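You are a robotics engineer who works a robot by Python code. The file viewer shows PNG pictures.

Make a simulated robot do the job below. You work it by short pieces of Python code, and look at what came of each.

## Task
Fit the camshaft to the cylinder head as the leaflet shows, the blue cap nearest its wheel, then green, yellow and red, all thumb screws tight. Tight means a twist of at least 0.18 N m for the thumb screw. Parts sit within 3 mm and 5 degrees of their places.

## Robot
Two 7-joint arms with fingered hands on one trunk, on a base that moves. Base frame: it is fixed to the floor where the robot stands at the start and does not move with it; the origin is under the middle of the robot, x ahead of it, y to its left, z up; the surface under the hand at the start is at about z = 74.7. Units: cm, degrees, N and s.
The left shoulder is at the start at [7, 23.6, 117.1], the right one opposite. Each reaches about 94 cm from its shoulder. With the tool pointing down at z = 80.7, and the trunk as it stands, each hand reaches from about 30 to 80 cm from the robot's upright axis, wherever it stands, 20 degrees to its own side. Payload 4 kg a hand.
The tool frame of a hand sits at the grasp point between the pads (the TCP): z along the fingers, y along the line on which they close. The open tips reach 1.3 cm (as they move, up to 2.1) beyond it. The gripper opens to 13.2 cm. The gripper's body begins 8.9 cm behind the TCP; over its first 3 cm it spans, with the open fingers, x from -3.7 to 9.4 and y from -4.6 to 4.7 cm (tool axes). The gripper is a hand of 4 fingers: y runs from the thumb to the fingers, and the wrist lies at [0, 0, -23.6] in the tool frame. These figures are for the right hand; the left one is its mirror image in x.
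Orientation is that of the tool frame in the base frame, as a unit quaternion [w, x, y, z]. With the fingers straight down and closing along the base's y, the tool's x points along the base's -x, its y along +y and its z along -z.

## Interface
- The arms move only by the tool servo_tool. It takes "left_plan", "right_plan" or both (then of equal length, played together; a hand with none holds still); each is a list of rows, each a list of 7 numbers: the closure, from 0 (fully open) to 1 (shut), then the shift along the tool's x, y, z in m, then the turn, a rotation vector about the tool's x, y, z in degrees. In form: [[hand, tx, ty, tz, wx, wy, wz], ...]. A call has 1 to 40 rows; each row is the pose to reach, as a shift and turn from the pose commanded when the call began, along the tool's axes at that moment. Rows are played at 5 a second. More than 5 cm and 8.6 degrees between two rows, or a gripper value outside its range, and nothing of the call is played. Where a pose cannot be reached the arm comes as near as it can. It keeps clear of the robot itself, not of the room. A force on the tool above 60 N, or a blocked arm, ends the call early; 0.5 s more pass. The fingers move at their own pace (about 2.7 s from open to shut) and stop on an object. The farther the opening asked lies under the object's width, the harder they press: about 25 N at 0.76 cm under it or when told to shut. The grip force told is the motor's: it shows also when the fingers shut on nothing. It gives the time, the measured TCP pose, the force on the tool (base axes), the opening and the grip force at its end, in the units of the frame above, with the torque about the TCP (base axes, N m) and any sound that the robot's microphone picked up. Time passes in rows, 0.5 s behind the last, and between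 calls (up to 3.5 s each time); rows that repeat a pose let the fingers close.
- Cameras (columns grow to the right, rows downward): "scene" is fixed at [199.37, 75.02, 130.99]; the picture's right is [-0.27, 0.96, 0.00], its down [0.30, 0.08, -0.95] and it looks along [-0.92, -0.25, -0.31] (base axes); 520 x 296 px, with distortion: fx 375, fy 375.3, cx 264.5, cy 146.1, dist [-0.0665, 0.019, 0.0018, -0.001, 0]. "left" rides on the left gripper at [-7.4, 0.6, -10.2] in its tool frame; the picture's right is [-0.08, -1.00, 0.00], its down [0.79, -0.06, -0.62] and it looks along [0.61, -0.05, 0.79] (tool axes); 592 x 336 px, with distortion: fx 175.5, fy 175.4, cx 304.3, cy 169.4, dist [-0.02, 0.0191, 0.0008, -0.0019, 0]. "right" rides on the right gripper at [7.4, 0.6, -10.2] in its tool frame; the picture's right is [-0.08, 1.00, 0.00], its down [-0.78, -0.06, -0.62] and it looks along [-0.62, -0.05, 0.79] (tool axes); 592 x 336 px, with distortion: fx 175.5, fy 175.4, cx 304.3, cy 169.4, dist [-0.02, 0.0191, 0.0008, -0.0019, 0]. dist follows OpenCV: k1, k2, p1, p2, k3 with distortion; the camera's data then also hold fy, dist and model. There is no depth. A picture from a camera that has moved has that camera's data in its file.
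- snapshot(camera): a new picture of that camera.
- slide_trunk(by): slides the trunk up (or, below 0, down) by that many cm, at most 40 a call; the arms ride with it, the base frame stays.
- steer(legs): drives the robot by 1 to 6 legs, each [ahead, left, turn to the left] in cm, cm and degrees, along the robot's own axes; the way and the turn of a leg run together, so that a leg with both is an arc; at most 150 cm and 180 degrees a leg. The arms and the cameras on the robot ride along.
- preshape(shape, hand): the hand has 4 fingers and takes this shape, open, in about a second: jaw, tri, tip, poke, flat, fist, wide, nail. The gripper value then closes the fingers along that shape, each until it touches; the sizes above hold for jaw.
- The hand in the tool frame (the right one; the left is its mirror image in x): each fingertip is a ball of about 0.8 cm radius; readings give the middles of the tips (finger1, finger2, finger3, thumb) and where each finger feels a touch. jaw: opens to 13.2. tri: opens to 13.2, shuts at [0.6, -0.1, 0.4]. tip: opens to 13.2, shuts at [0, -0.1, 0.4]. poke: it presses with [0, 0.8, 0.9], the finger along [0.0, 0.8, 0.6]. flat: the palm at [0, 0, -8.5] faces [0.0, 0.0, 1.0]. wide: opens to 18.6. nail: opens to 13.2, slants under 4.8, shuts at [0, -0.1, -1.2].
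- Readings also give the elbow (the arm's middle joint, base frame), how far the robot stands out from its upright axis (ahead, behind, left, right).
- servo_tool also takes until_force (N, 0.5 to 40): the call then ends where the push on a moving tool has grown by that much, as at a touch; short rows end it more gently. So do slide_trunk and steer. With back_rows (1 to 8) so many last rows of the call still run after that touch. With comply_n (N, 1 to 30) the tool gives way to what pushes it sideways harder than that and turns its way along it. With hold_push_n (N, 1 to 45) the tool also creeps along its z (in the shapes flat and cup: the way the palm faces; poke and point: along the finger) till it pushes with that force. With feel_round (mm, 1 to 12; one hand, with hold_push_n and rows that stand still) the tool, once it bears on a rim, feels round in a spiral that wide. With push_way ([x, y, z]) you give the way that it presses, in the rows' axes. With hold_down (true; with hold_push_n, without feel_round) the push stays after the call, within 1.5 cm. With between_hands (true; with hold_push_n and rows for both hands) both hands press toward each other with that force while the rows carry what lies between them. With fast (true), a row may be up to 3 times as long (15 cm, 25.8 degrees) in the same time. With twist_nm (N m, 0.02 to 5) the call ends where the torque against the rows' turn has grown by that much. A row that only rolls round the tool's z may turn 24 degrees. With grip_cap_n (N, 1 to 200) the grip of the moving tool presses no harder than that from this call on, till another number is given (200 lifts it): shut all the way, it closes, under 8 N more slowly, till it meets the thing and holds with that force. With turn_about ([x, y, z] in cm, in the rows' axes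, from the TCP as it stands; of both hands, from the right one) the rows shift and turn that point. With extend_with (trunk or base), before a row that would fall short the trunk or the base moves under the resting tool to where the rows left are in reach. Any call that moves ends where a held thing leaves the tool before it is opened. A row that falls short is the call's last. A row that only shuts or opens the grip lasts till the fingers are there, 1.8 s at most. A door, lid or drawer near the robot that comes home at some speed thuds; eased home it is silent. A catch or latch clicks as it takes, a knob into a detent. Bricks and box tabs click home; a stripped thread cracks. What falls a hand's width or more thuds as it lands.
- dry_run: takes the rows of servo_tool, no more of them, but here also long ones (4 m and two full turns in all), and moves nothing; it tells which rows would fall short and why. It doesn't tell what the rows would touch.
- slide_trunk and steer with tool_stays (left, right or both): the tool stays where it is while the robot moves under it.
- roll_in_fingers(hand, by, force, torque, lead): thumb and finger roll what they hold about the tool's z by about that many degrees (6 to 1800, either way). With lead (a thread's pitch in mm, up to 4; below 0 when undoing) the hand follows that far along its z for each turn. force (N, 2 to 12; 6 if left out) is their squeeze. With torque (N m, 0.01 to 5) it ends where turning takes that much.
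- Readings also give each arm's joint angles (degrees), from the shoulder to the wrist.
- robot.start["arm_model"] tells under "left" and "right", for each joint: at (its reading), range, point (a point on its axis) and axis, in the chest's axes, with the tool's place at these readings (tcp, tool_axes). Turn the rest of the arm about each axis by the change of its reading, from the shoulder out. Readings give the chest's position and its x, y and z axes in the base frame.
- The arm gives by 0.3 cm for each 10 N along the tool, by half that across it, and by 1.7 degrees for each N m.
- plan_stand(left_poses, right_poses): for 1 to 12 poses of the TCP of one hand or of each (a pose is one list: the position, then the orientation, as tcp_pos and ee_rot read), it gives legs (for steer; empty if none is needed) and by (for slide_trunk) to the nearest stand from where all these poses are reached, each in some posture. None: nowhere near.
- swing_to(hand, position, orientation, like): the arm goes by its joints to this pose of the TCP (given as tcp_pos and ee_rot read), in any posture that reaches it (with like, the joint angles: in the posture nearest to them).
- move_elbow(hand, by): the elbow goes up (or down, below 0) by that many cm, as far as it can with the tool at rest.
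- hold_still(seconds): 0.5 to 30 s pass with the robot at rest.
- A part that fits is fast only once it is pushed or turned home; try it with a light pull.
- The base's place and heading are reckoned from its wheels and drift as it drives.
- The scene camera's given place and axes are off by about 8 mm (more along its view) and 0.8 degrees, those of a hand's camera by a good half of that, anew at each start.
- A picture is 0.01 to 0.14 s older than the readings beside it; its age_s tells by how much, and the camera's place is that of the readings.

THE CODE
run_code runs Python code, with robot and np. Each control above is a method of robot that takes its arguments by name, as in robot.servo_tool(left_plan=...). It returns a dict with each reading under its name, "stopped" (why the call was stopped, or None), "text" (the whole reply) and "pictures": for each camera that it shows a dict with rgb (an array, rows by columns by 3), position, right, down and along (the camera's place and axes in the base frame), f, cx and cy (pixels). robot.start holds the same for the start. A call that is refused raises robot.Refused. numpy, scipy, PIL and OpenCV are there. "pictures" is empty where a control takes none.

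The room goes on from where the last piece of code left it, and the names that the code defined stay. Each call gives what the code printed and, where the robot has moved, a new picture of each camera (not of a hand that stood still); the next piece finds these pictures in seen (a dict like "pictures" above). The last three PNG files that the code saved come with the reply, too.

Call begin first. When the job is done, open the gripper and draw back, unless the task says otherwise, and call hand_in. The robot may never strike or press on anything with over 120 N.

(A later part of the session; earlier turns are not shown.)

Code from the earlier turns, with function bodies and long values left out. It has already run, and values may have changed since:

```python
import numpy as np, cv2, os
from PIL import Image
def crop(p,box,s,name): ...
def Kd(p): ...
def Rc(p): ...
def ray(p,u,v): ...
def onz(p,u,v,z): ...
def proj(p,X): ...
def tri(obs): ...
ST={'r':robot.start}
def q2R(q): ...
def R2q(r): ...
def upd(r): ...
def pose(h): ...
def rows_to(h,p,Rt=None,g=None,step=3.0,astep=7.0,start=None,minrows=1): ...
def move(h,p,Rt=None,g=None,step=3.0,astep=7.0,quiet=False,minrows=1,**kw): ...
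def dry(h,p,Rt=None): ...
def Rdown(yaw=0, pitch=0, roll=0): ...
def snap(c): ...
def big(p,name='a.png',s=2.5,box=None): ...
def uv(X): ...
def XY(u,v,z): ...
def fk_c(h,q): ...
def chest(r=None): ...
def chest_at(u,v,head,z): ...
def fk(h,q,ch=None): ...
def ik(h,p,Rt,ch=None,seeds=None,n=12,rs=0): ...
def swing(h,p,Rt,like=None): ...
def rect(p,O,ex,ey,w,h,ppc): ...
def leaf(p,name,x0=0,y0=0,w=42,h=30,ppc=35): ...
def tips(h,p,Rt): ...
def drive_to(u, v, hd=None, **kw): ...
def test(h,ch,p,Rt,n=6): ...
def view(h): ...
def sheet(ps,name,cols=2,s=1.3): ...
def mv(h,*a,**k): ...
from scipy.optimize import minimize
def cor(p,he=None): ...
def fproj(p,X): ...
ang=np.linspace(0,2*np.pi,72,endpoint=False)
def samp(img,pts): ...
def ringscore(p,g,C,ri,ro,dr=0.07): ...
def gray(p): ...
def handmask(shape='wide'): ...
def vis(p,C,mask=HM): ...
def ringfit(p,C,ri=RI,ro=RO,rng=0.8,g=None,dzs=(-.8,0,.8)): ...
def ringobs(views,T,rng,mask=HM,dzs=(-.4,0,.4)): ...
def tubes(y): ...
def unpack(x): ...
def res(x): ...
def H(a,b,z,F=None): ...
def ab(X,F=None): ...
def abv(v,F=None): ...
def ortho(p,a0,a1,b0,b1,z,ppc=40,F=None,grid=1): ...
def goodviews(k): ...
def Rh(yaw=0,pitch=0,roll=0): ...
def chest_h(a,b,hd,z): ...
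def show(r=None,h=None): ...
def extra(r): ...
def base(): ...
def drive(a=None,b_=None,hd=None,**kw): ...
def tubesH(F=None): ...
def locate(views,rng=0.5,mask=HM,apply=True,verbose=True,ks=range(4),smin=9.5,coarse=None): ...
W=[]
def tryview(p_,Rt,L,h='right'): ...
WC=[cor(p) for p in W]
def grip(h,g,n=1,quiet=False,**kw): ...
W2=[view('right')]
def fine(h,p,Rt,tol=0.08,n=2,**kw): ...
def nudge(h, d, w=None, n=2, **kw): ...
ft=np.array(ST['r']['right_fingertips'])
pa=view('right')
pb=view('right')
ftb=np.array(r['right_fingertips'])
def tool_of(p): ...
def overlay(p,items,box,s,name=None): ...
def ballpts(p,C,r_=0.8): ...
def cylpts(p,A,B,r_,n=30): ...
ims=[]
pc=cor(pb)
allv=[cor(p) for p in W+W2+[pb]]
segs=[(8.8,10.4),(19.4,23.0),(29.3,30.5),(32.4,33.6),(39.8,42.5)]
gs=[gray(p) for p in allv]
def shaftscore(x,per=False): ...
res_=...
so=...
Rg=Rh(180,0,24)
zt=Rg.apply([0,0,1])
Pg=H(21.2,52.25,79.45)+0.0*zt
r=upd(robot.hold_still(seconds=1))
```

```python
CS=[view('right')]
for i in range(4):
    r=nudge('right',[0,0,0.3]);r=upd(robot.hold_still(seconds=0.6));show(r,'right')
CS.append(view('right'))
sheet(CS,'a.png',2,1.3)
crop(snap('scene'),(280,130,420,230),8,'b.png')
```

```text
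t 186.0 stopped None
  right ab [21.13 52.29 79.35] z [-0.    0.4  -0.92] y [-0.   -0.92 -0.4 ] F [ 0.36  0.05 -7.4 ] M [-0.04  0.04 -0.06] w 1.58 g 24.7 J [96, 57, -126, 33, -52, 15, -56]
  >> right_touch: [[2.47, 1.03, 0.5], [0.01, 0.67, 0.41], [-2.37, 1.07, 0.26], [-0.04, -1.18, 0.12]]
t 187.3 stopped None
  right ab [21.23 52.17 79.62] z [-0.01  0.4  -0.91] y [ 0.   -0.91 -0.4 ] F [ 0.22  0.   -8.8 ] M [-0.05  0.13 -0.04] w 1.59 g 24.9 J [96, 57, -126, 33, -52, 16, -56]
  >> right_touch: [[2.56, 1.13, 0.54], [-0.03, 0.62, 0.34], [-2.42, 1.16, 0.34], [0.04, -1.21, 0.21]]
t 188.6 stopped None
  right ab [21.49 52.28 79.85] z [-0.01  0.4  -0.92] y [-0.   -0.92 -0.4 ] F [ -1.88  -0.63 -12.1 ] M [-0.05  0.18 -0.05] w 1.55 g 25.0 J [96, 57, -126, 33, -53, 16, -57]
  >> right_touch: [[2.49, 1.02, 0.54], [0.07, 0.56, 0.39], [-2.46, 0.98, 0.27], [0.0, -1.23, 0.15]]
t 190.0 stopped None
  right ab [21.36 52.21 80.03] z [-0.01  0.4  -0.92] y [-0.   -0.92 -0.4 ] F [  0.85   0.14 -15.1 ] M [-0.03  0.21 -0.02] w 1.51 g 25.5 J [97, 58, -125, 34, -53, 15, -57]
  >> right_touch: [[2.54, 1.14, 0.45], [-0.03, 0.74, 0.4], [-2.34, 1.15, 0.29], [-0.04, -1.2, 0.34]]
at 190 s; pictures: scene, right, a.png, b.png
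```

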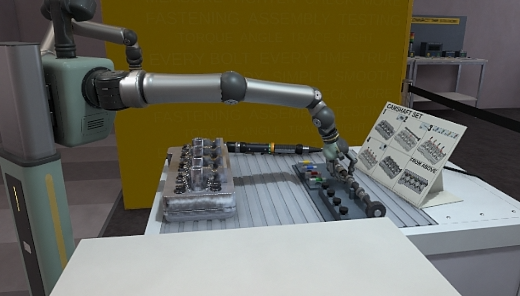

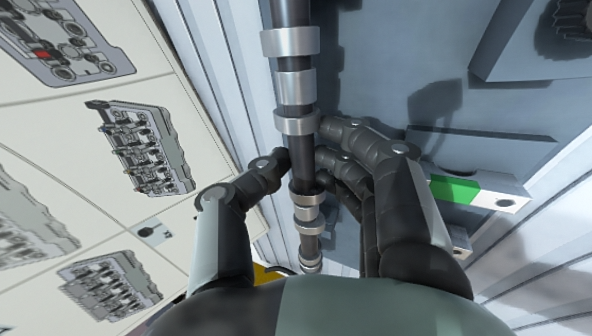

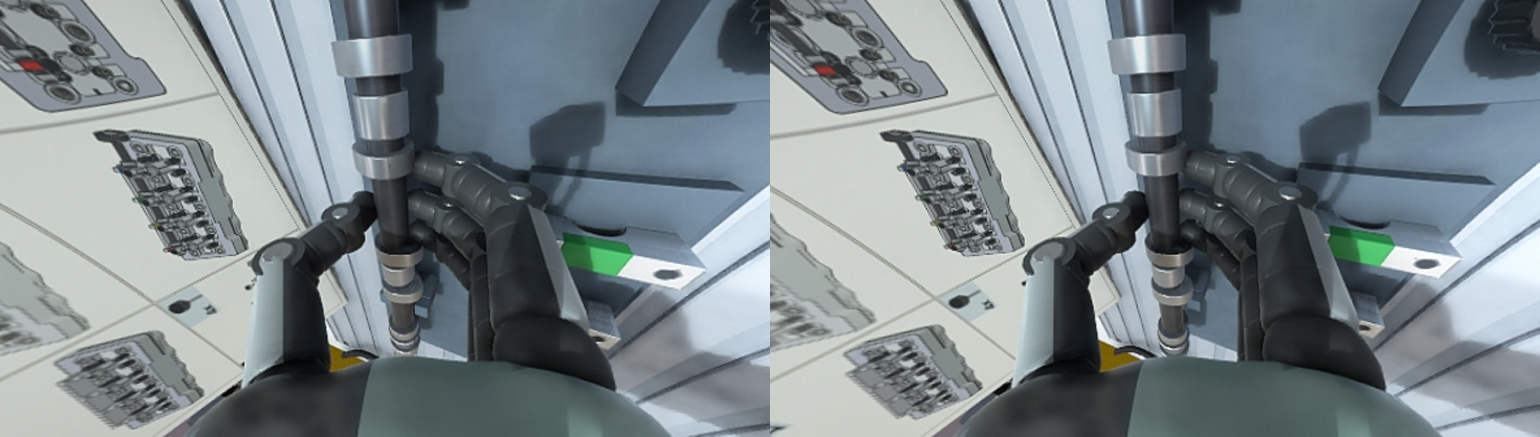

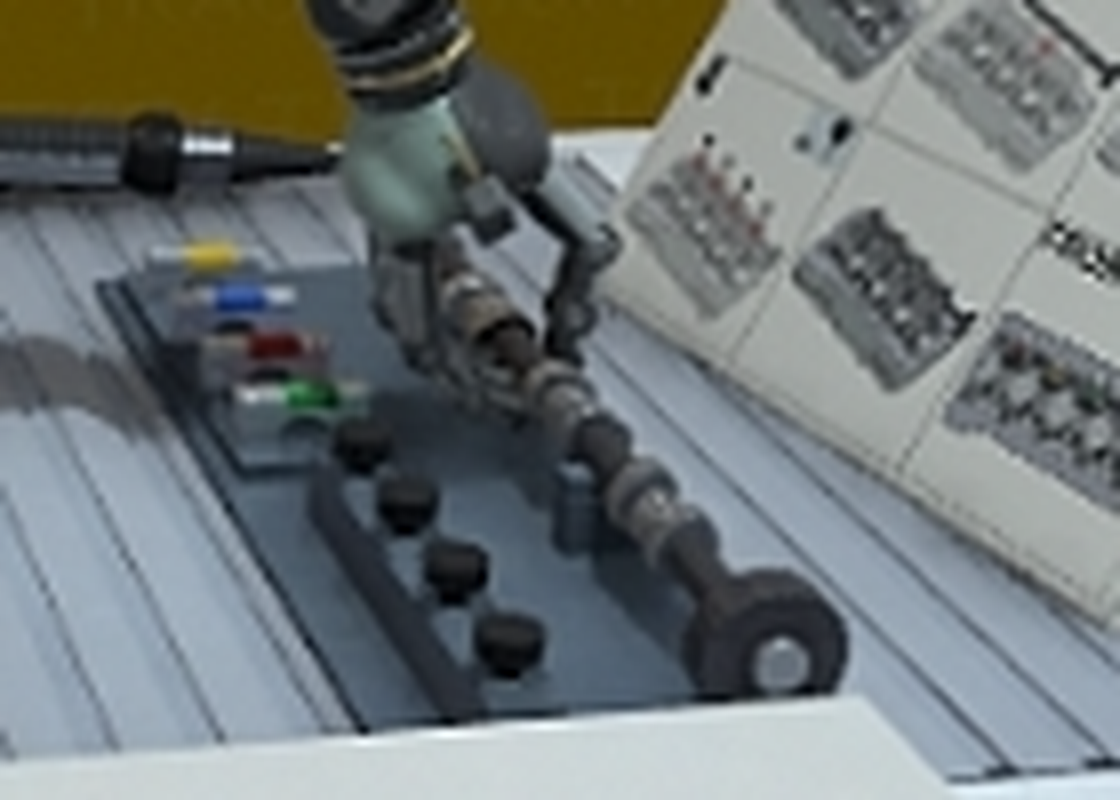

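```python
for i in range(3):
    r=nudge('right',[0,0,0.35]);r=upd(robot.hold_still(seconds=1.0));show(r,'right')
CS.append(view('right'))
sheet([CS[0],CS[-1]],'a.png',2,1.3)
crop(snap('scene'),(280,130,420,230),8,'b.png')
```

```text
t 191.7 stopped None
  right ab [21.22 52.36 80.33] z [-0.01  0.4  -0.92] y [-0.   -0.92 -0.4 ] F [  0.13   1.16 -15.2 ] M [-0.09  0.21 -0.06] w 1.51 g 24.2 J [98, 58, -125, 34, -54, 15, -57]
  >> right_touch: [[2.53, 1.04, 0.64], [0.0, 0.62, 0.46], [-2.43, 0.97, 0.23], [0.02, -1.17, 0.28]]
t 194.5 stopped None
  right ab [21.38 52.24 81.31] z [-0.01  0.4  -0.91] y [ 0.   -0.91 -0.4 ] F [  0.36  -0.63 -14.2 ] M [-0.07  0.34 -0.12] w 1.56 g 24.8 J [99, 58, -126, 34, -55, 14, -57]
  >> right_touch: [[2.49, 1.07, 0.67], [-0.02, 0.63, 0.42], [-2.4, 0.97, 0.21], [0.07, -1.1, 0.2]]
t 197.1 stopped None
  right ab [21.05 52.16 81.54] z [-0.    0.4  -0.92] y [ 0.   -0.92 -0.4 ] F [ -0.58  -0.05 -15.7 ] M [-0.06  0.38 -0.15] w 1.36 g 25.4 J [100, 58, -126, 34, -55, 14, -58]
  >> right_touch: [[2.52, 1.16, 0.61], [0.03, 0.57, 0.47], [-2.37, 1.02, 0.12], [0.07, -1.22, 0.28]]
at 197 s; pictures: scene, right, a.png, b.png
```

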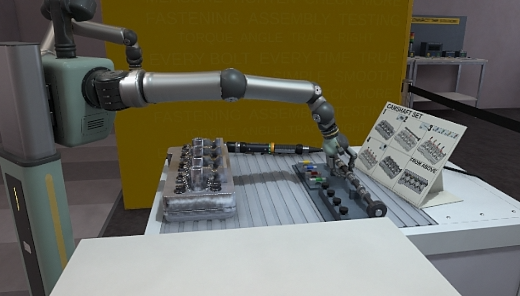

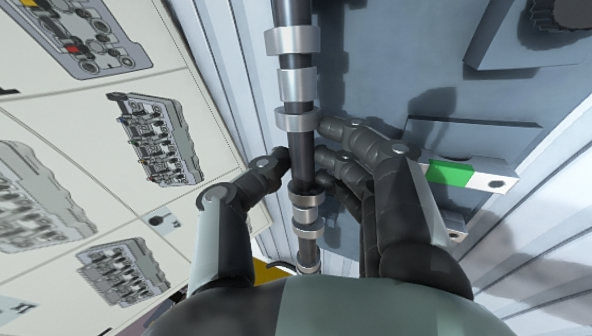

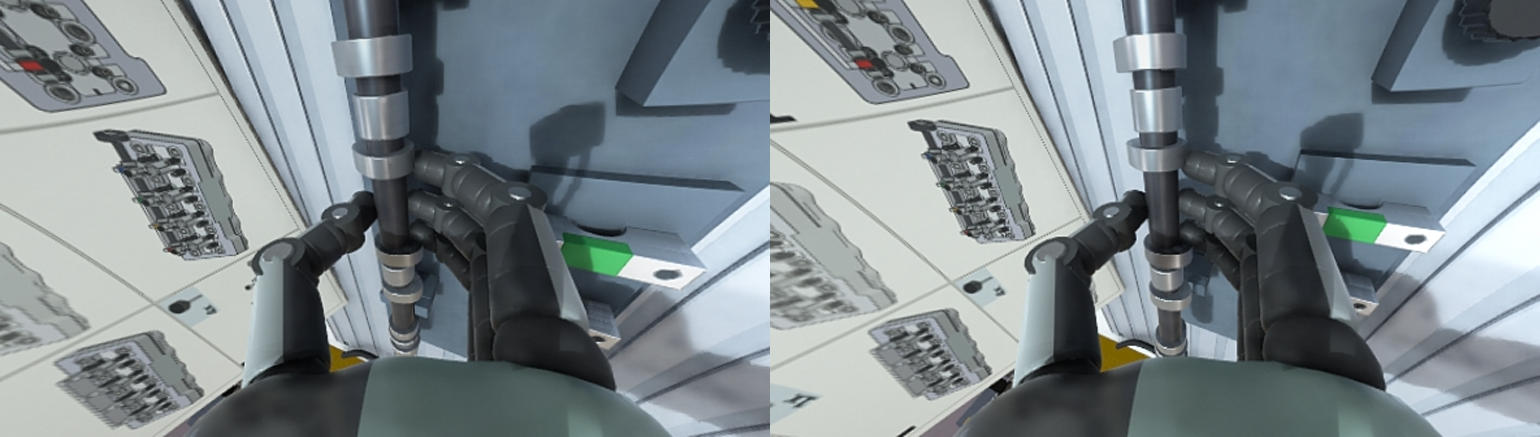

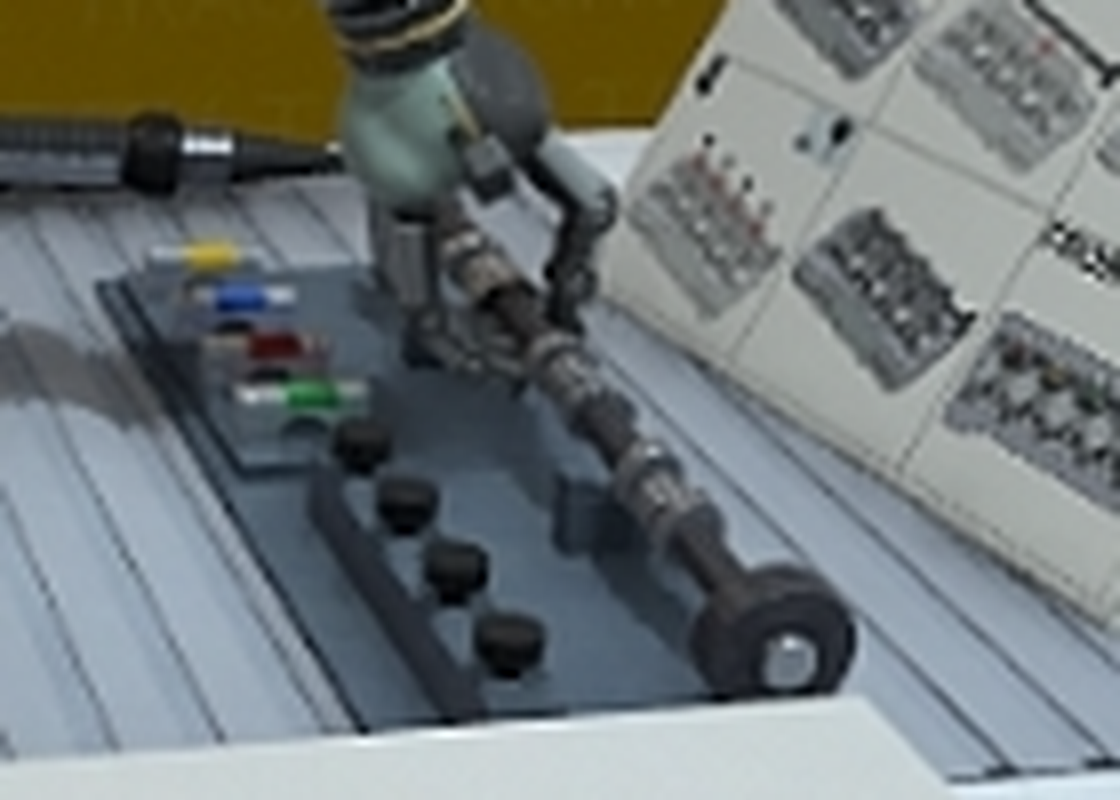

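```python
for i in range(5):
    r=nudge('right',[0,0,-0.42],n=3);r=upd(robot.hold_still(seconds=0.5));print(ab(r['right_tcp_pos']),abv(r['right_wrist_force']),abv(r['right_moment']),r['right_gripper_width'])
CS.append(view('right'))
sheet([CS[0],CS[-1]],'a.png',2,1.3)
```

```text
[21.13 52.25 81.25] [ -1.16  -0.32 -14.4 ] [-0.08  0.32 -0.15] 1.35
[21.12 52.15 80.74] [  0.72  -3.04 -13.2 ] [-0.02  0.28 -0.16] 1.36
[21.16 52.16 80.32] [  0.41  -3.   -13.2 ] [-0.02  0.25 -0.21] 1.36
[21.05 52.33 79.82] [ -0.08  -3.76 -13.2 ] [-0.07  0.13 -0.26] 1.36
[21.17 52.16 79.57] [ 0.27 -2.37 -8.6 ] [-0.03  0.09 -0.21] 1.37
at 204 s; pictures: scene, right, a.png
```

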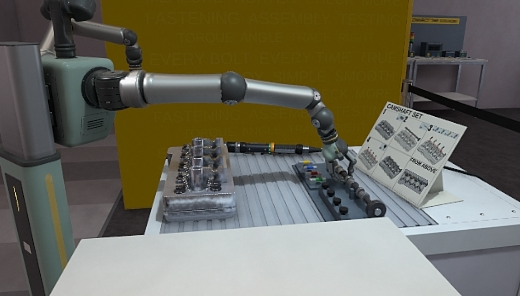

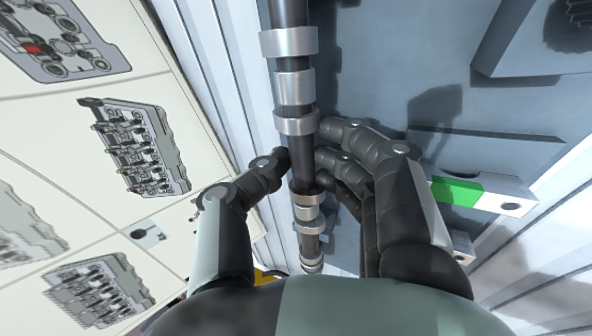

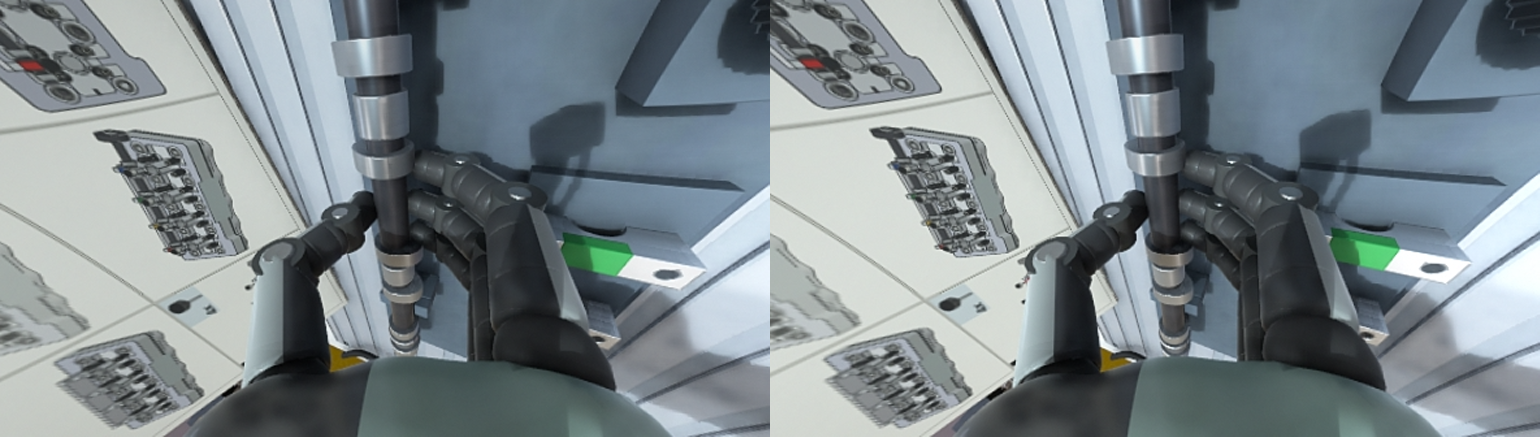

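```python
def FM(h='right',t=0.5):
    r=upd(robot.hold_still(seconds=t));print(h,ab(r[h+'_tcp_pos']),'F',abv(r[h+'_wrist_force']),'M',abv(r[h+'_moment']),'w',r[h+'_gripper_width'],'g',r[h+'_grasp_force']);return abv(r[h+'_wrist_force'])
for i in range(4):
    r=nudge('right',[0,0.04,-0.2],n=2);f=FM()
    if f[2]>-1.5: break
CS.append(view('right'))
if f[2]>-3:
    grip('right',0.58,2);FM()
CS.append(view('right'))
sheet(CS[-2:],'a.png',2,1.3)
crop(snap('scene'),(280,130,420,230),8,'b.png')
```

```text
right [21.12 52.22 79.45] F [-0.17 -2.37 -8.4 ] M [-0.07  0.04 -0.27] w 1.37 g 24.5
right [21.13 52.25 79.22] F [-0.4  -3.04 -7.4 ] M [-0.05  0.06 -0.25] w 1.47 g 25.1
right [21.13 52.28 79.2 ] F [-2.18 -5.95 -3.9 ] M [-0.03  0.07 -0.21] w 1.47 g 25.4
right [21.13 52.29 79.17] F [-1.55 -7.38 -0.4 ] M [-0.05  0.07 -0.23] w 1.49 g 25.1
g 0.58 w 5.55 f 0.0 [[2.32, 3.56, 0.51], [0.04, 3.63, 0.45], [-2.29, 3.67, 0.52], [0.02, -3.79, 0.34]]
right [21.26 52.29 79.46] F [-0.    0.22  1.  ] M [-0.03 -0.02 -0.01] w 5.55 g 0.0
at 213 s; pictures: scene, right, a.png, b.png
```

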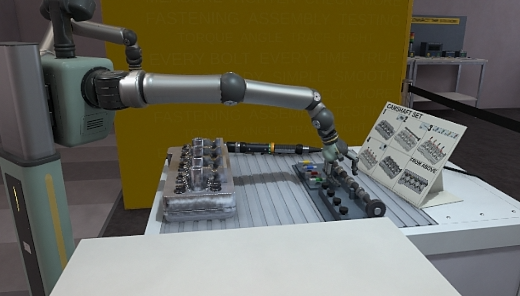

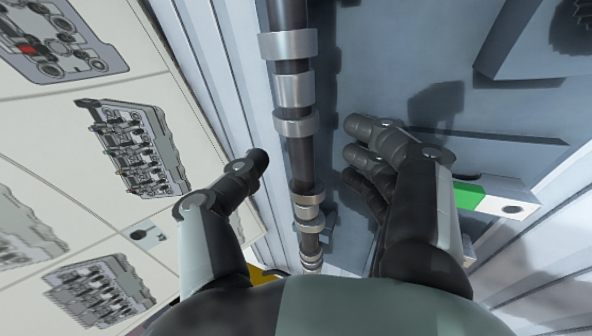

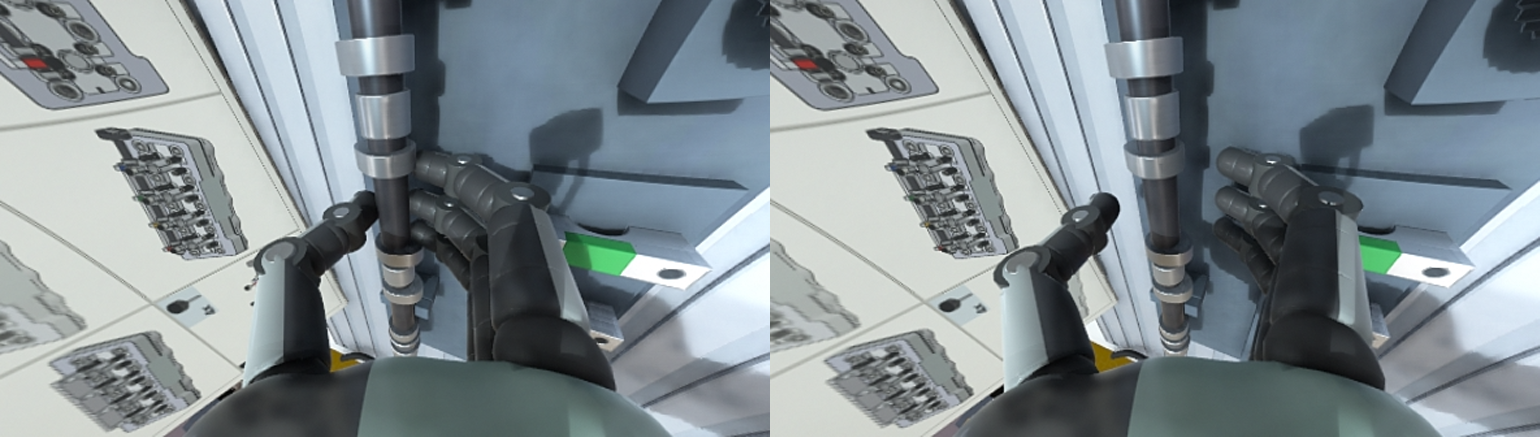

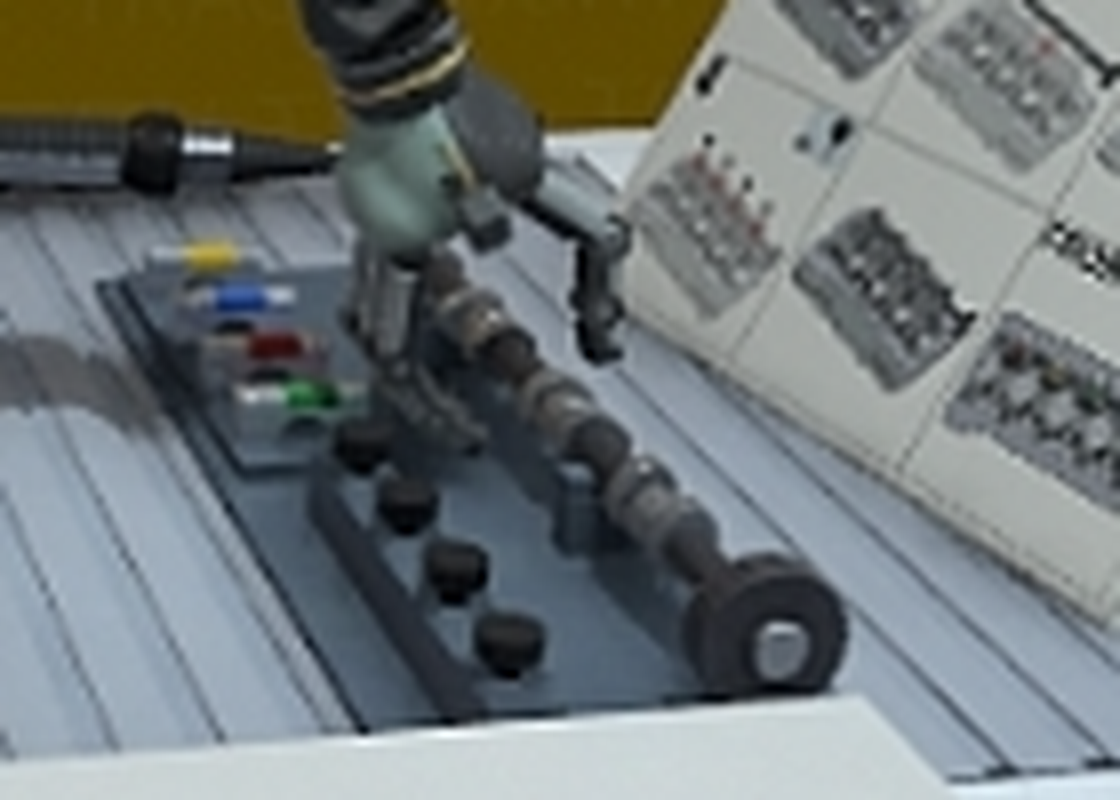

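```python
X,e=tri([(WC[0],782/2.2,133/2.2),(WC[1],927/2.2,(788-739)/2.2),(WC[4],404/1.3,103/1.3),(WC[3],258/1.3,110/1.3)]);print('screw1',ab(X),e)
X,e=tri([(WC[0],810/2.2,310/2.2),(WC[2],531/1.3,20/1.3),(WC[4],524/1.3,53/1.3),(WC[3],(1136-770)/1.3,65/1.3)]);print('green hole',ab(X),e)
mv('right',H(21.2,52.25,79.45)-4.5*zt,Rg)
Pg=H(26.55,52.25,79.45)
print(robot.dry_run(right_plan=rows_to('right',Pg,Rg))['text'])
mv('right',Pg-4.5*zt,Rg);fine('right',Pg-4.5*zt,Rg)
p=view('right');W2.append(p)
Image.fromarray(ortho(cor(p),14,36,39,56,79.5,50,grid=1)).save('a.png')
```

```text
screw1 [29.16 42.15 80.53] [[-0.8, 1.7], [2.7, -2.5], [-1.0, -0.4], [1.3, 0.8]]
green hole [20.13 39.87 79.03] [[-1.1, 1.1], [-0.5, -2.7], [-0.5, -0.5], [0.8, -1.5]]
OFF 0.79
t 213.7 stopped None
  right ab [21.   50.43 82.8 ] z [ 0.    0.41 -0.91] y [ 0.01 -0.91 -0.41] F [ 0.18 -0.31 -0.5 ] M [ 0.03 -0.01  0.  ] w 5.55 g 0.0 J [104, 63, -123, 45, -58, 6, -57]
every row is in reach
right fingertips at the last pose, as now bent (base frame): [[75.1, 71.3, 77.5], [73.1, 70.2, 77.5], [71.0, 69.2, 77.5], [70.2, 76.3, 80.6]]
at 216 s; pictures: scene, right, a.png
```

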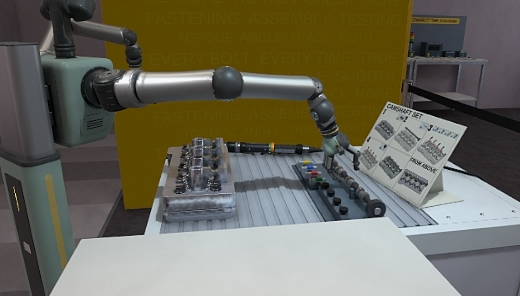

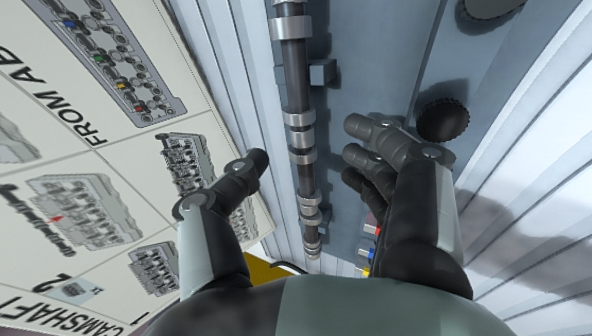

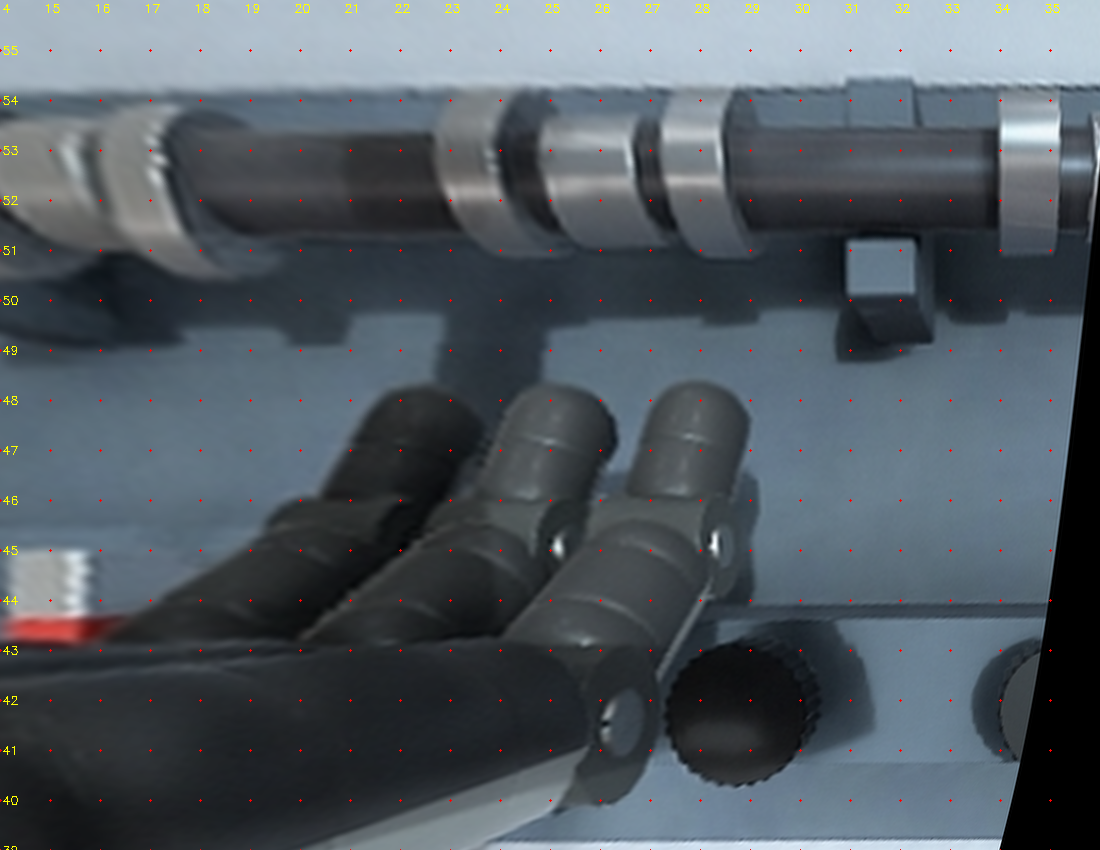

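```python
Pg=H(26.5,52.42,79.45)
r=move('right',Pg,Rg,step=0.7,until_force=4)
if not r['stopped']:
    fine('right',Pg,Rg);FM()
    r=grip('right',1.0,1);r=upd(robot.hold_still(seconds=1));show(r,'right');print(r['right_fingertips'])
CS=[view('right')]
```

```text
t 218.1 stopped None
  right ab [26.32 52.6  79.39] z [-0.    0.41 -0.91] y [ 0.01 -0.91 -0.41] F [-0.94 -0.76  0.1 ] M [-0.03  0.    0.02] w 5.55 g 0.2 J [94, 60, -124, 29, -52, 18, -62]
right [26.48 52.5  79.39] F [ 0.49  0.54 -0.8 ] M [ 0.01 -0.02  0.01] w 5.55 g 0.1
g 1.0 w 1.96 f 25.2 [[2.32, 1.8, 0.5], [0.0, 1.58, 0.61], [-2.3, 1.82, 0.55], [0.01, -2.08, 0.41]]
  >> right_touch: [[2.34, 1.15, 0.37], [0.04, 0.96, 0.37], [-2.33, 1.22, 0.43], [-0.04, -1.26, 0.27]]
t 223.0 stopped None
  right ab [26.5  52.39 79.31] z [ 0.    0.4  -0.91] y [ 0.   -0.91 -0.4 ] F [-0.76  0.71  0.9 ] M [-0.04 -0.05 -0.04] w 1.92 g 25.0 J [94, 60, -124, 29, -52, 18, -62]
  >> right_touch: [[2.33, 1.18, 0.31], [-0.02, 1.06, 0.35], [-2.31, 1.2, 0.27], [-0.04, -1.27, 0.21]]
[[2.28, 1.68, 0.56], [-0.04, 1.49, 0.43], [-2.28, 1.75, 0.52], [0.01, -1.86, 0.28]]
at 223 s; pictures: scene, right
```

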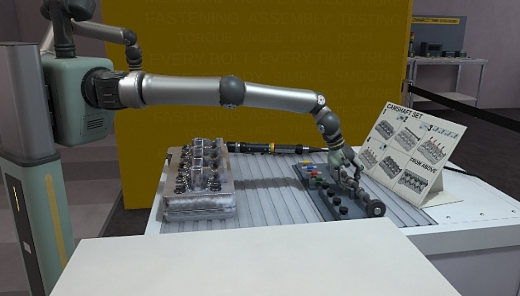

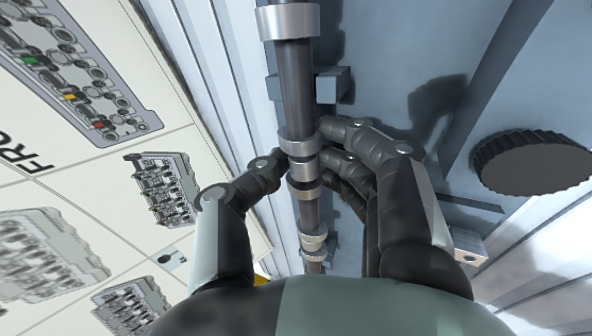

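```python
for i in range(5):
    r=nudge('right',[0,0,0.45],n=3);f=FM(t=0.6)
CS.append(view('right'));show(h='right');print(ST['r']['right_fingertips'])
sheet([CS[0],CS[-1]],'a.png',2,1.3)
crop(snap('scene'),(280,130,420,230),8,'b.png')
```

```text
right [26.51 52.53 79.38] F [-0.81  0.85 -8.7 ] M [ 0.02 -0.04  0.07] w 1.85 g 25.1
right [26.56 52.35 79.58] F [  0.8    0.05 -16.5 ] M [ 0.02  0.09 -0.02] w 1.72 g 25.1
right [26.49 52.54 80.07] F [ -0.18  -0.58 -17.6 ] M [0.03 0.1  0.01] w 1.78 g 24.7
right [26.44 52.54 81.09] F [  0.72  -0.13 -16.3 ] M [0.01 0.07 0.04] w 1.67 g 24.8
right [26.47 52.36 81.67] F [  0.45   0.22 -16.9 ] M [0.01 0.09 0.03] w 1.67 g 25.0
t 231.5 stopped None
  right ab [26.47 52.36 81.67] z [-0.    0.4  -0.91] y [-0.   -0.91 -0.4 ] F [  0.45   0.22 -16.9 ] M [0.01 0.09 0.03] w 1.67 g 25.0 J [99, 62, -124, 32, -56, 15, -63]
  >> right_touch: [[2.24, 1.1, 0.39], [0.0, 1.23, 0.42], [-2.26, 1.42, 0.44], [-0.03, -1.02, 0.27]]
[[2.34, 1.65, 0.59], [-0.03, 1.69, 0.62], [-2.28, 1.89, 0.56], [-0.04, -1.66, 0.24]]
at 231 s; pictures: scene, right, a.png, b.png
```

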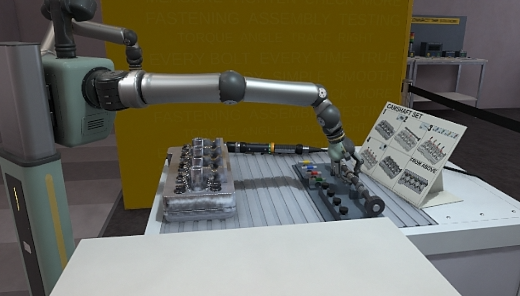

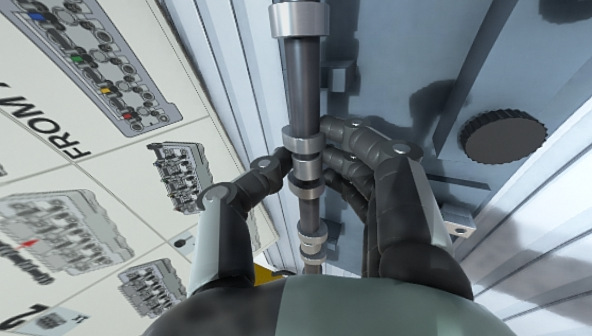

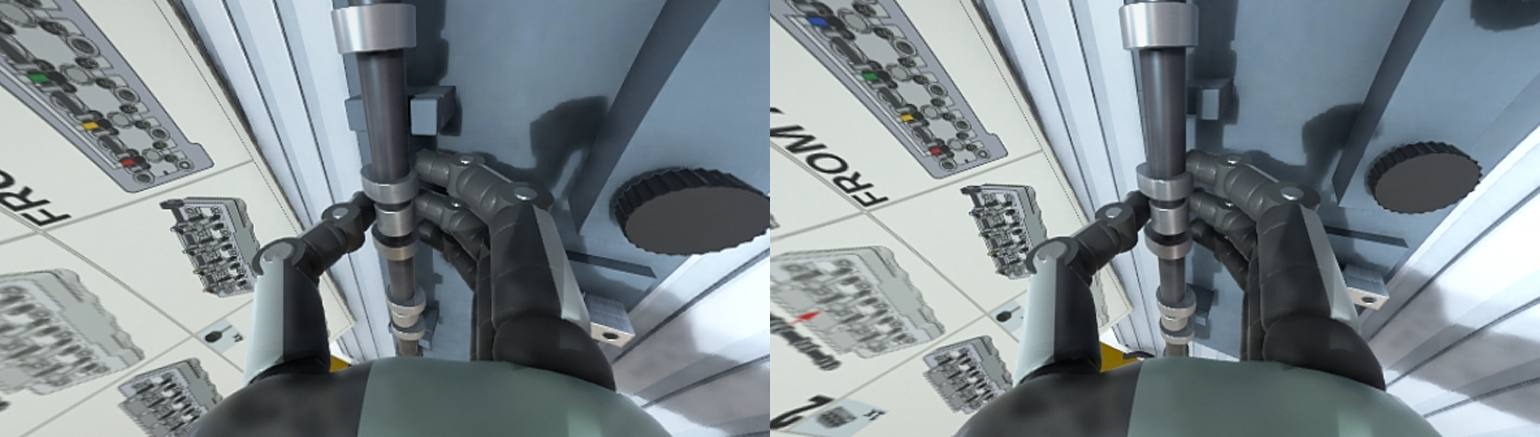

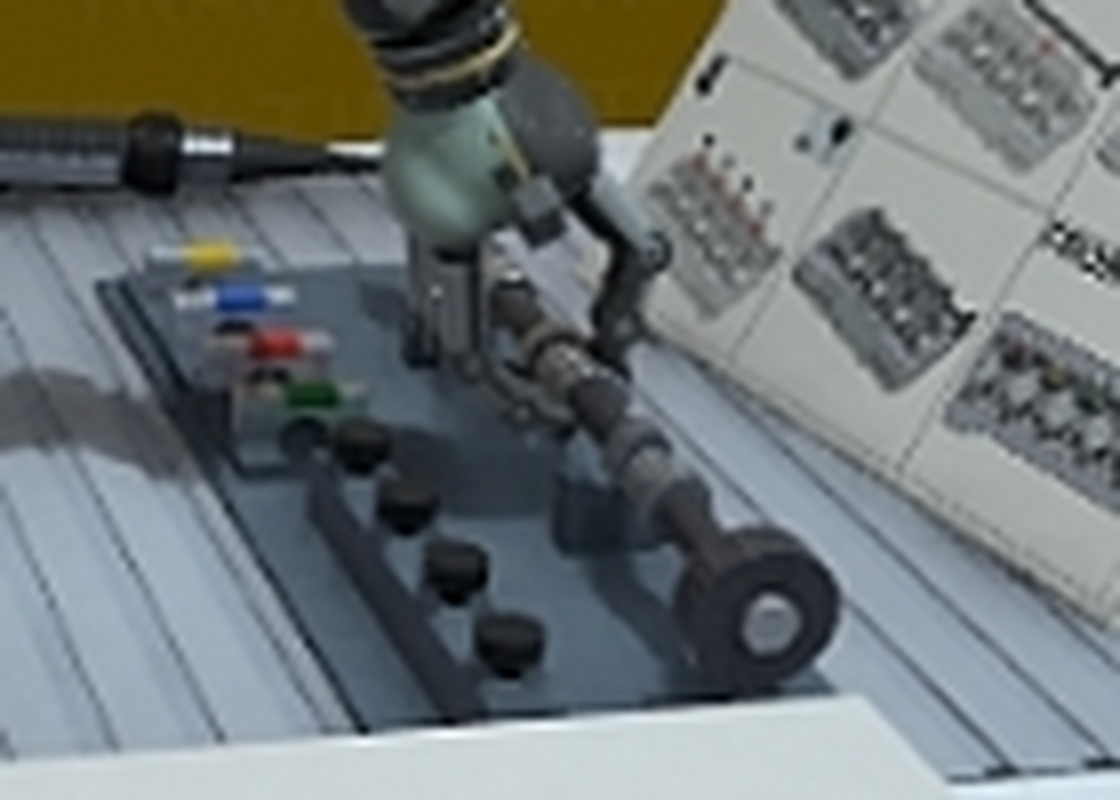

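```python
mv('right',H(26.5,50,87),Rh(180,0,24),step=0.8);FM()
mv('right',H(24,38,91),Rh(180,0,18),step=1.2);FM()
r=upd(robot.slide_trunk(by=7));FM()
drive(12.5,-54);FM()
CS.append(view('right'));show();print(ST['r']['right_fingertips'],ST['r']['chest position'])
```

```text
right [26.51 49.91 86.94] F [  0.22   0.   -17.5 ] M [0.02 0.09 0.03] w 1.66 g 24.7
right [23.89 38.01 90.85] F [ -0.54   0.04 -18.3 ] M [0.01 0.07 0.  ] w 1.66 g 25.5
right [23.87 38.14 97.95] F [  0.22   0.   -17.2 ] M [0.03 0.06 0.01] w 1.66 g 24.4
base (array([ 12.91, -54.09]), np.float64(137.0)) None
  >> right_touch: [[2.34, 1.07, 0.39], [-0.01, 1.22, 0.49], [-2.31, 1.39, 0.34], [-0.01, -0.95, 0.25]]
right [24.89 30.28 97.86] F [ -1.03   0.4  -18.3 ] M [ 0.05  0.12 -0.02] w 1.66 g 25.0
t 241.3 stopped None
  left ab [-43.77 -37.32 102.86] z [-0.  0. -1.] y [ 0.01 -1.   -0.  ] F [0.18 0.13 0.2 ] M [ 0.   -0.01 -0.01] w 13.14 g 0.0 J [139, 38, -134, 105, -70, 32, -78]
  right ab [24.89 30.28 97.86] z [-0.01  0.31 -0.95] y [-0.01 -0.95 -0.31] F [ -1.03   0.4  -18.3 ] M [ 0.05  0.12 -0.02] w 1.66 g 25.0 J [138, 82, -130, 78, -85, -8, -49]
  >> right_touch: [[2.32, 1.01, 0.37], [-0.01, 1.18, 0.51], [-2.27, 1.51, 0.4], [-0.01, -1.05, 0.11]]
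[[2.34, 1.65, 0.59], [-0.03, 1.69, 0.62], [-2.28, 1.89, 0.56], [-0.04, -1.66, 0.24]] [106.01, -27.47, 119.58]
at 241 s; pictures: scene, right, left
```

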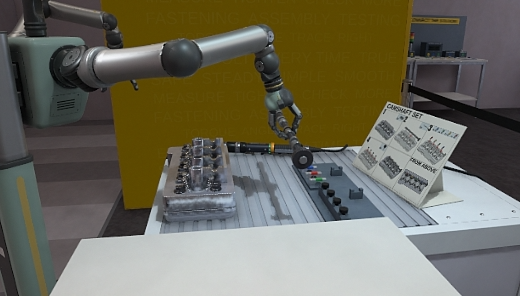

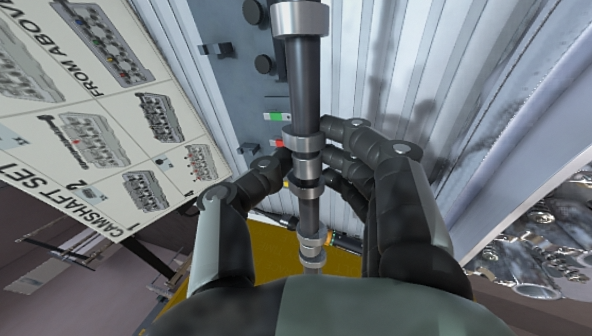

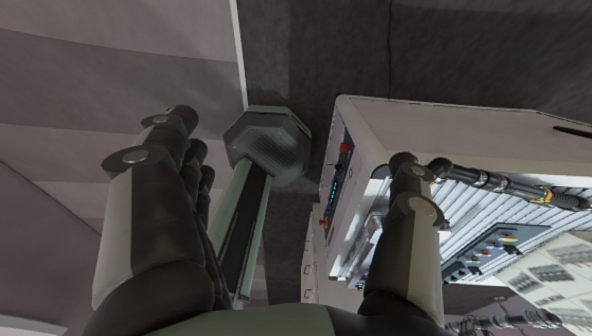

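```python
drive(hd=116,tool_stays='right');show(h='right')
d=dry('right',H(23,17,98),Rh(180,0,14))
if 'every row' in d['text']:
    mv('right',H(23,17,98),Rh(180,0,14),step=1.2)
    drive(hd=92,tool_stays='right')
FM();show()
```

```text
base (array([ 13.11, -53.87]), np.float64(115.3)) None
  >> right_touch: [[2.3, 1.15, 0.51], [0.01, 1.21, 0.5], [-2.33, 1.29, 0.36], [0.04, -1.01, 0.28]]
t 244.9 stopped None
  right ab [25.9  30.22 97.93] z [-0.01  0.31 -0.95] y [-0.02 -0.95 -0.31] F [ -0.45  -1.12 -17.6 ] M [ 0.    0.08 -0.05] w 1.66 g 25.5 J [116, 44, -125, 64, -69, 11, -44]
  >> right_touch: [[2.3, 1.15, 0.51], [0.01, 1.21, 0.5], [-2.33, 1.29, 0.36], [0.04, -1.01, 0.28]]
every row is in reach
right fingertips at the last pose, as now bent (base frame): [[87.0, 39.4, 96.9], [84.9, 38.4, 96.9], [82.9, 37.3, 96.8], [83.5, 41.2, 98.0]]
OFF 0.93
t 248.0 stopped stopped in row 12 (right hand): the held thing left the tool; the commanded pose is now the measured one
  right ab [22.87 16.96 98.92] z [ 0.    0.25 -0.97] y [ 0.   -0.97 -0.25] F [-0.22  0.67  0.3 ] M [ 0.03 -0.03  0.  ] w 0.48 g 24.9 J [123, 53, -120, 96, -79, 5, -25]
  >> heard: thud
  >> stopped in row 12 (right hand): the held thing left the tool; the commanded pose is now the measured one
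base (array([ 12.73, -53.91]), np.float64(91.1)) None
right [23.98 16.75 99.01] F [0.18 0.58 0.7 ] M [-0.02 -0.01  0.03] w 0.0 g 25.1
t 253.4 stopped None
  left ab [-15.    -1.89 103.05] z [ 0.    0.01 -1.  ] y [-0.71 -0.7  -0.01] F [ 1.03 -0.18  0.8 ] M [ 0.    0.01 -0.01] w 13.14 g 0.1 J [139, 38, -134, 106, -70, 32, -77]
  right ab [23.98 16.75 99.01] z [ 0.    0.25 -0.97] y [-0.01 -0.97 -0.25] F [0.18 0.58 0.7 ] M [-0.02 -0.01  0.03] w 0.0 g 25.1 J [114, 16, -116, 71, -71, 15, -32]
at 254 s; pictures: scene, right, left
```

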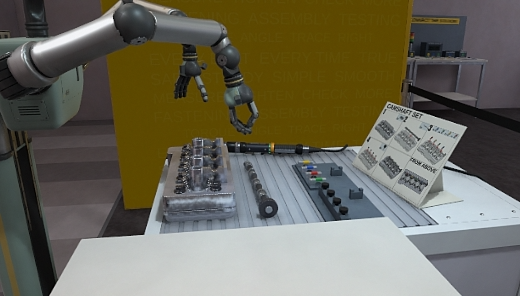

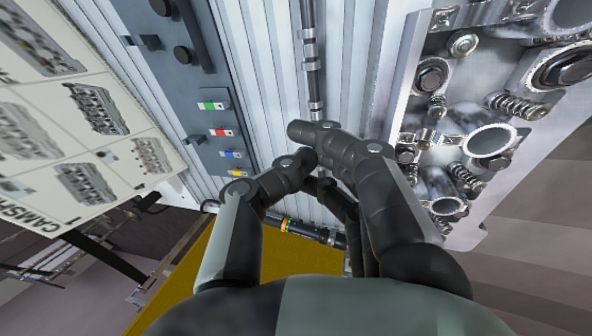

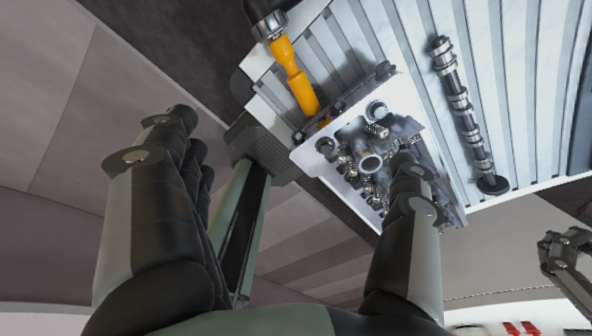

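```python
grip('right',0.0,2,quiet=True)
def jawmask(h='right'):
    m=np.zeros((336,592),np.uint8)
    cv2.fillPoly(m,[np.array([[165,165],[195,145],[228,150],[232,215],[258,272],[368,268],[384,150],[396,105],[432,102],[476,150],[476,290],[480,336],[140,336],[176,290]])],1)
    return m if h=='right' else np.roll(m[:,::-1],-8,1)|m[:,::-1]
JM=jawmask()
U=[]
tryview(H(22,2,99),Rh(100,5,0),U)
tryview(H(14,4,99),Rh(90,-5,0),U)
locate(U,coarse=3,mask=JM)
tryview(H(22,18,92),Rh(90,-10,0),U)
print(base());show()
sheet(U+[snap('scene')['rgb'].repeat(1,0)[np.linspace(0,295,336).astype(int)][:,np.linspace(0,519,592).astype(int)]],'a.png',2,1.3)
```

```text
rings [(0, 0, 12), (0, 2, 15), (0, 3, 16), (1, 0, 11), (1, 1, 15), (1, 2, 16), (1, 3, 17)] px 0.06 cost 3.9 shift at mid [ 0.72 -0.02] dth -0.2
(array([ 12.22, -53.9 ]), np.float64(91.3))
t 263.5 stopped None
  left ab [-15.72  -1.97 103.04] z [ 0.    0.01 -1.  ] y [-0.71 -0.71 -0.01] F [-0.67  0.44  0.7 ] M [0.01 0.   0.  ] w 13.14 g 0.0 J [139, 38, -134, 107, -70, 32, -77]
  right ab [21.87 17.87 92.13] z [ 0.    0.17 -0.99] y [-1. -0. -0.] F [ 0.54 -0.04  0.3 ] M [-0.01  0.02 -0.03] w 13.19 g 0.1 J [110, 8, -127, 62, -62, 24, 58]
at 263 s; pictures: scene, right, a.png
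```

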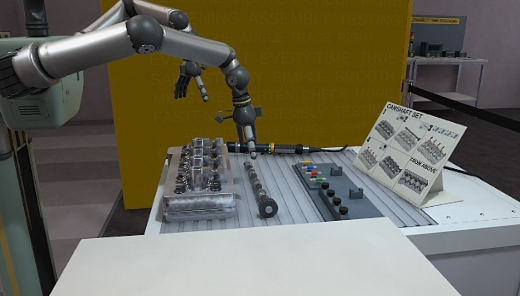

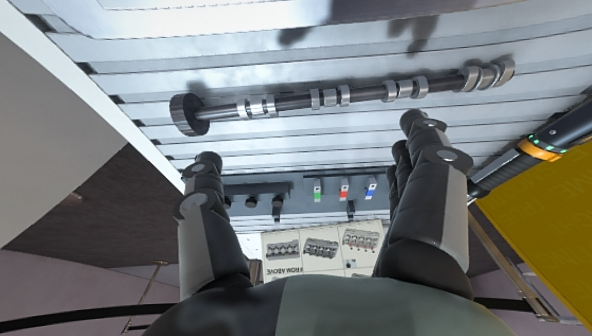

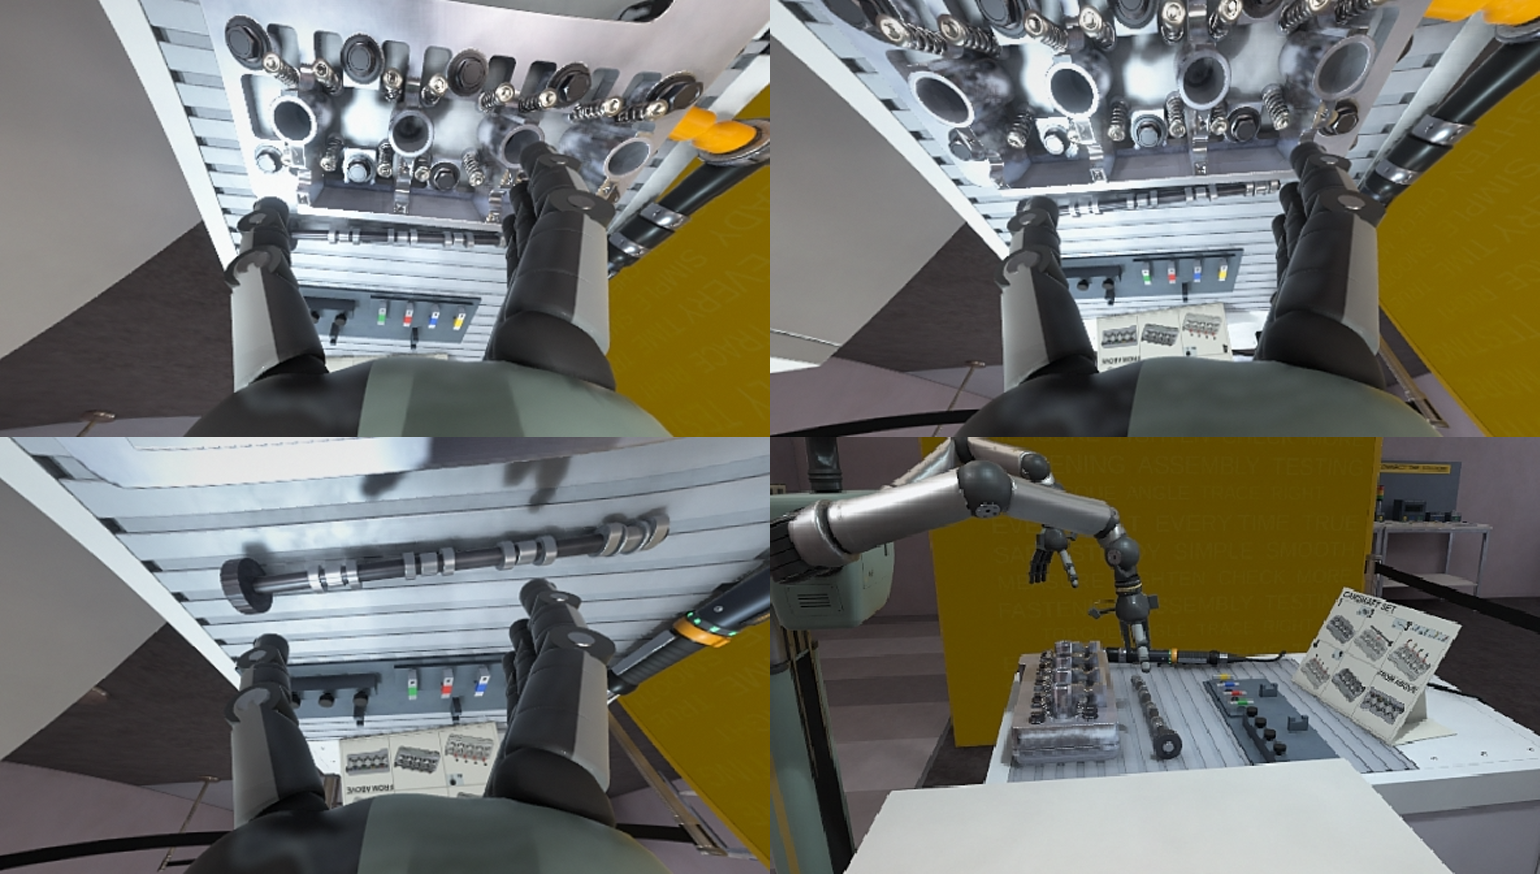

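```python
mv('right',H(34,8,101),Rh(120,0,0))
drive(20,-48.5);print(base())
show()
upd(robot.preshape(shape='wide',hand='left'))
UL=[]
tryview(H(2,2,100),Rh(180+20,0,0),UL,'left')
show(h='left')
```

```text
base (array([ 20.2 , -48.38]), np.float64(91.2)) None
(array([ 20.2 , -48.38]), np.float64(91.2))
t 266.9 stopped None
  left ab [ -7.64   3.55 102.84] z [ 0.  0. -1.] y [-0.71 -0.71 -0.01] F [0.62 1.03 0.8 ] M [-0.01 -0.03  0.01] w 13.14 g 0.0 J [138, 38, -134, 105, -70, 32, -78]
  right ab [ 42.26  13.61 100.86] z [ 0.  0. -1.] y [-0.87 -0.49 -0.  ] F [0.22 0.45 0.7 ] M [0.02 0.01 0.02] w 13.19 g 0.0 J [125, 26, -130, 82, -72, 34, 22]
t 270.9 stopped None
  left ab [ 2.15  2.1  99.95] z [ 0. -0. -1.] y [ 0.34 -0.94  0.  ] F [ 0.72 -0.35 -0.4 ] M [-0.   -0.01  0.01] w 18.54 g 0.0 J [127, 32, -119, 108, -72, 27, 1]
at 271 s; pictures: scene, right, left
```

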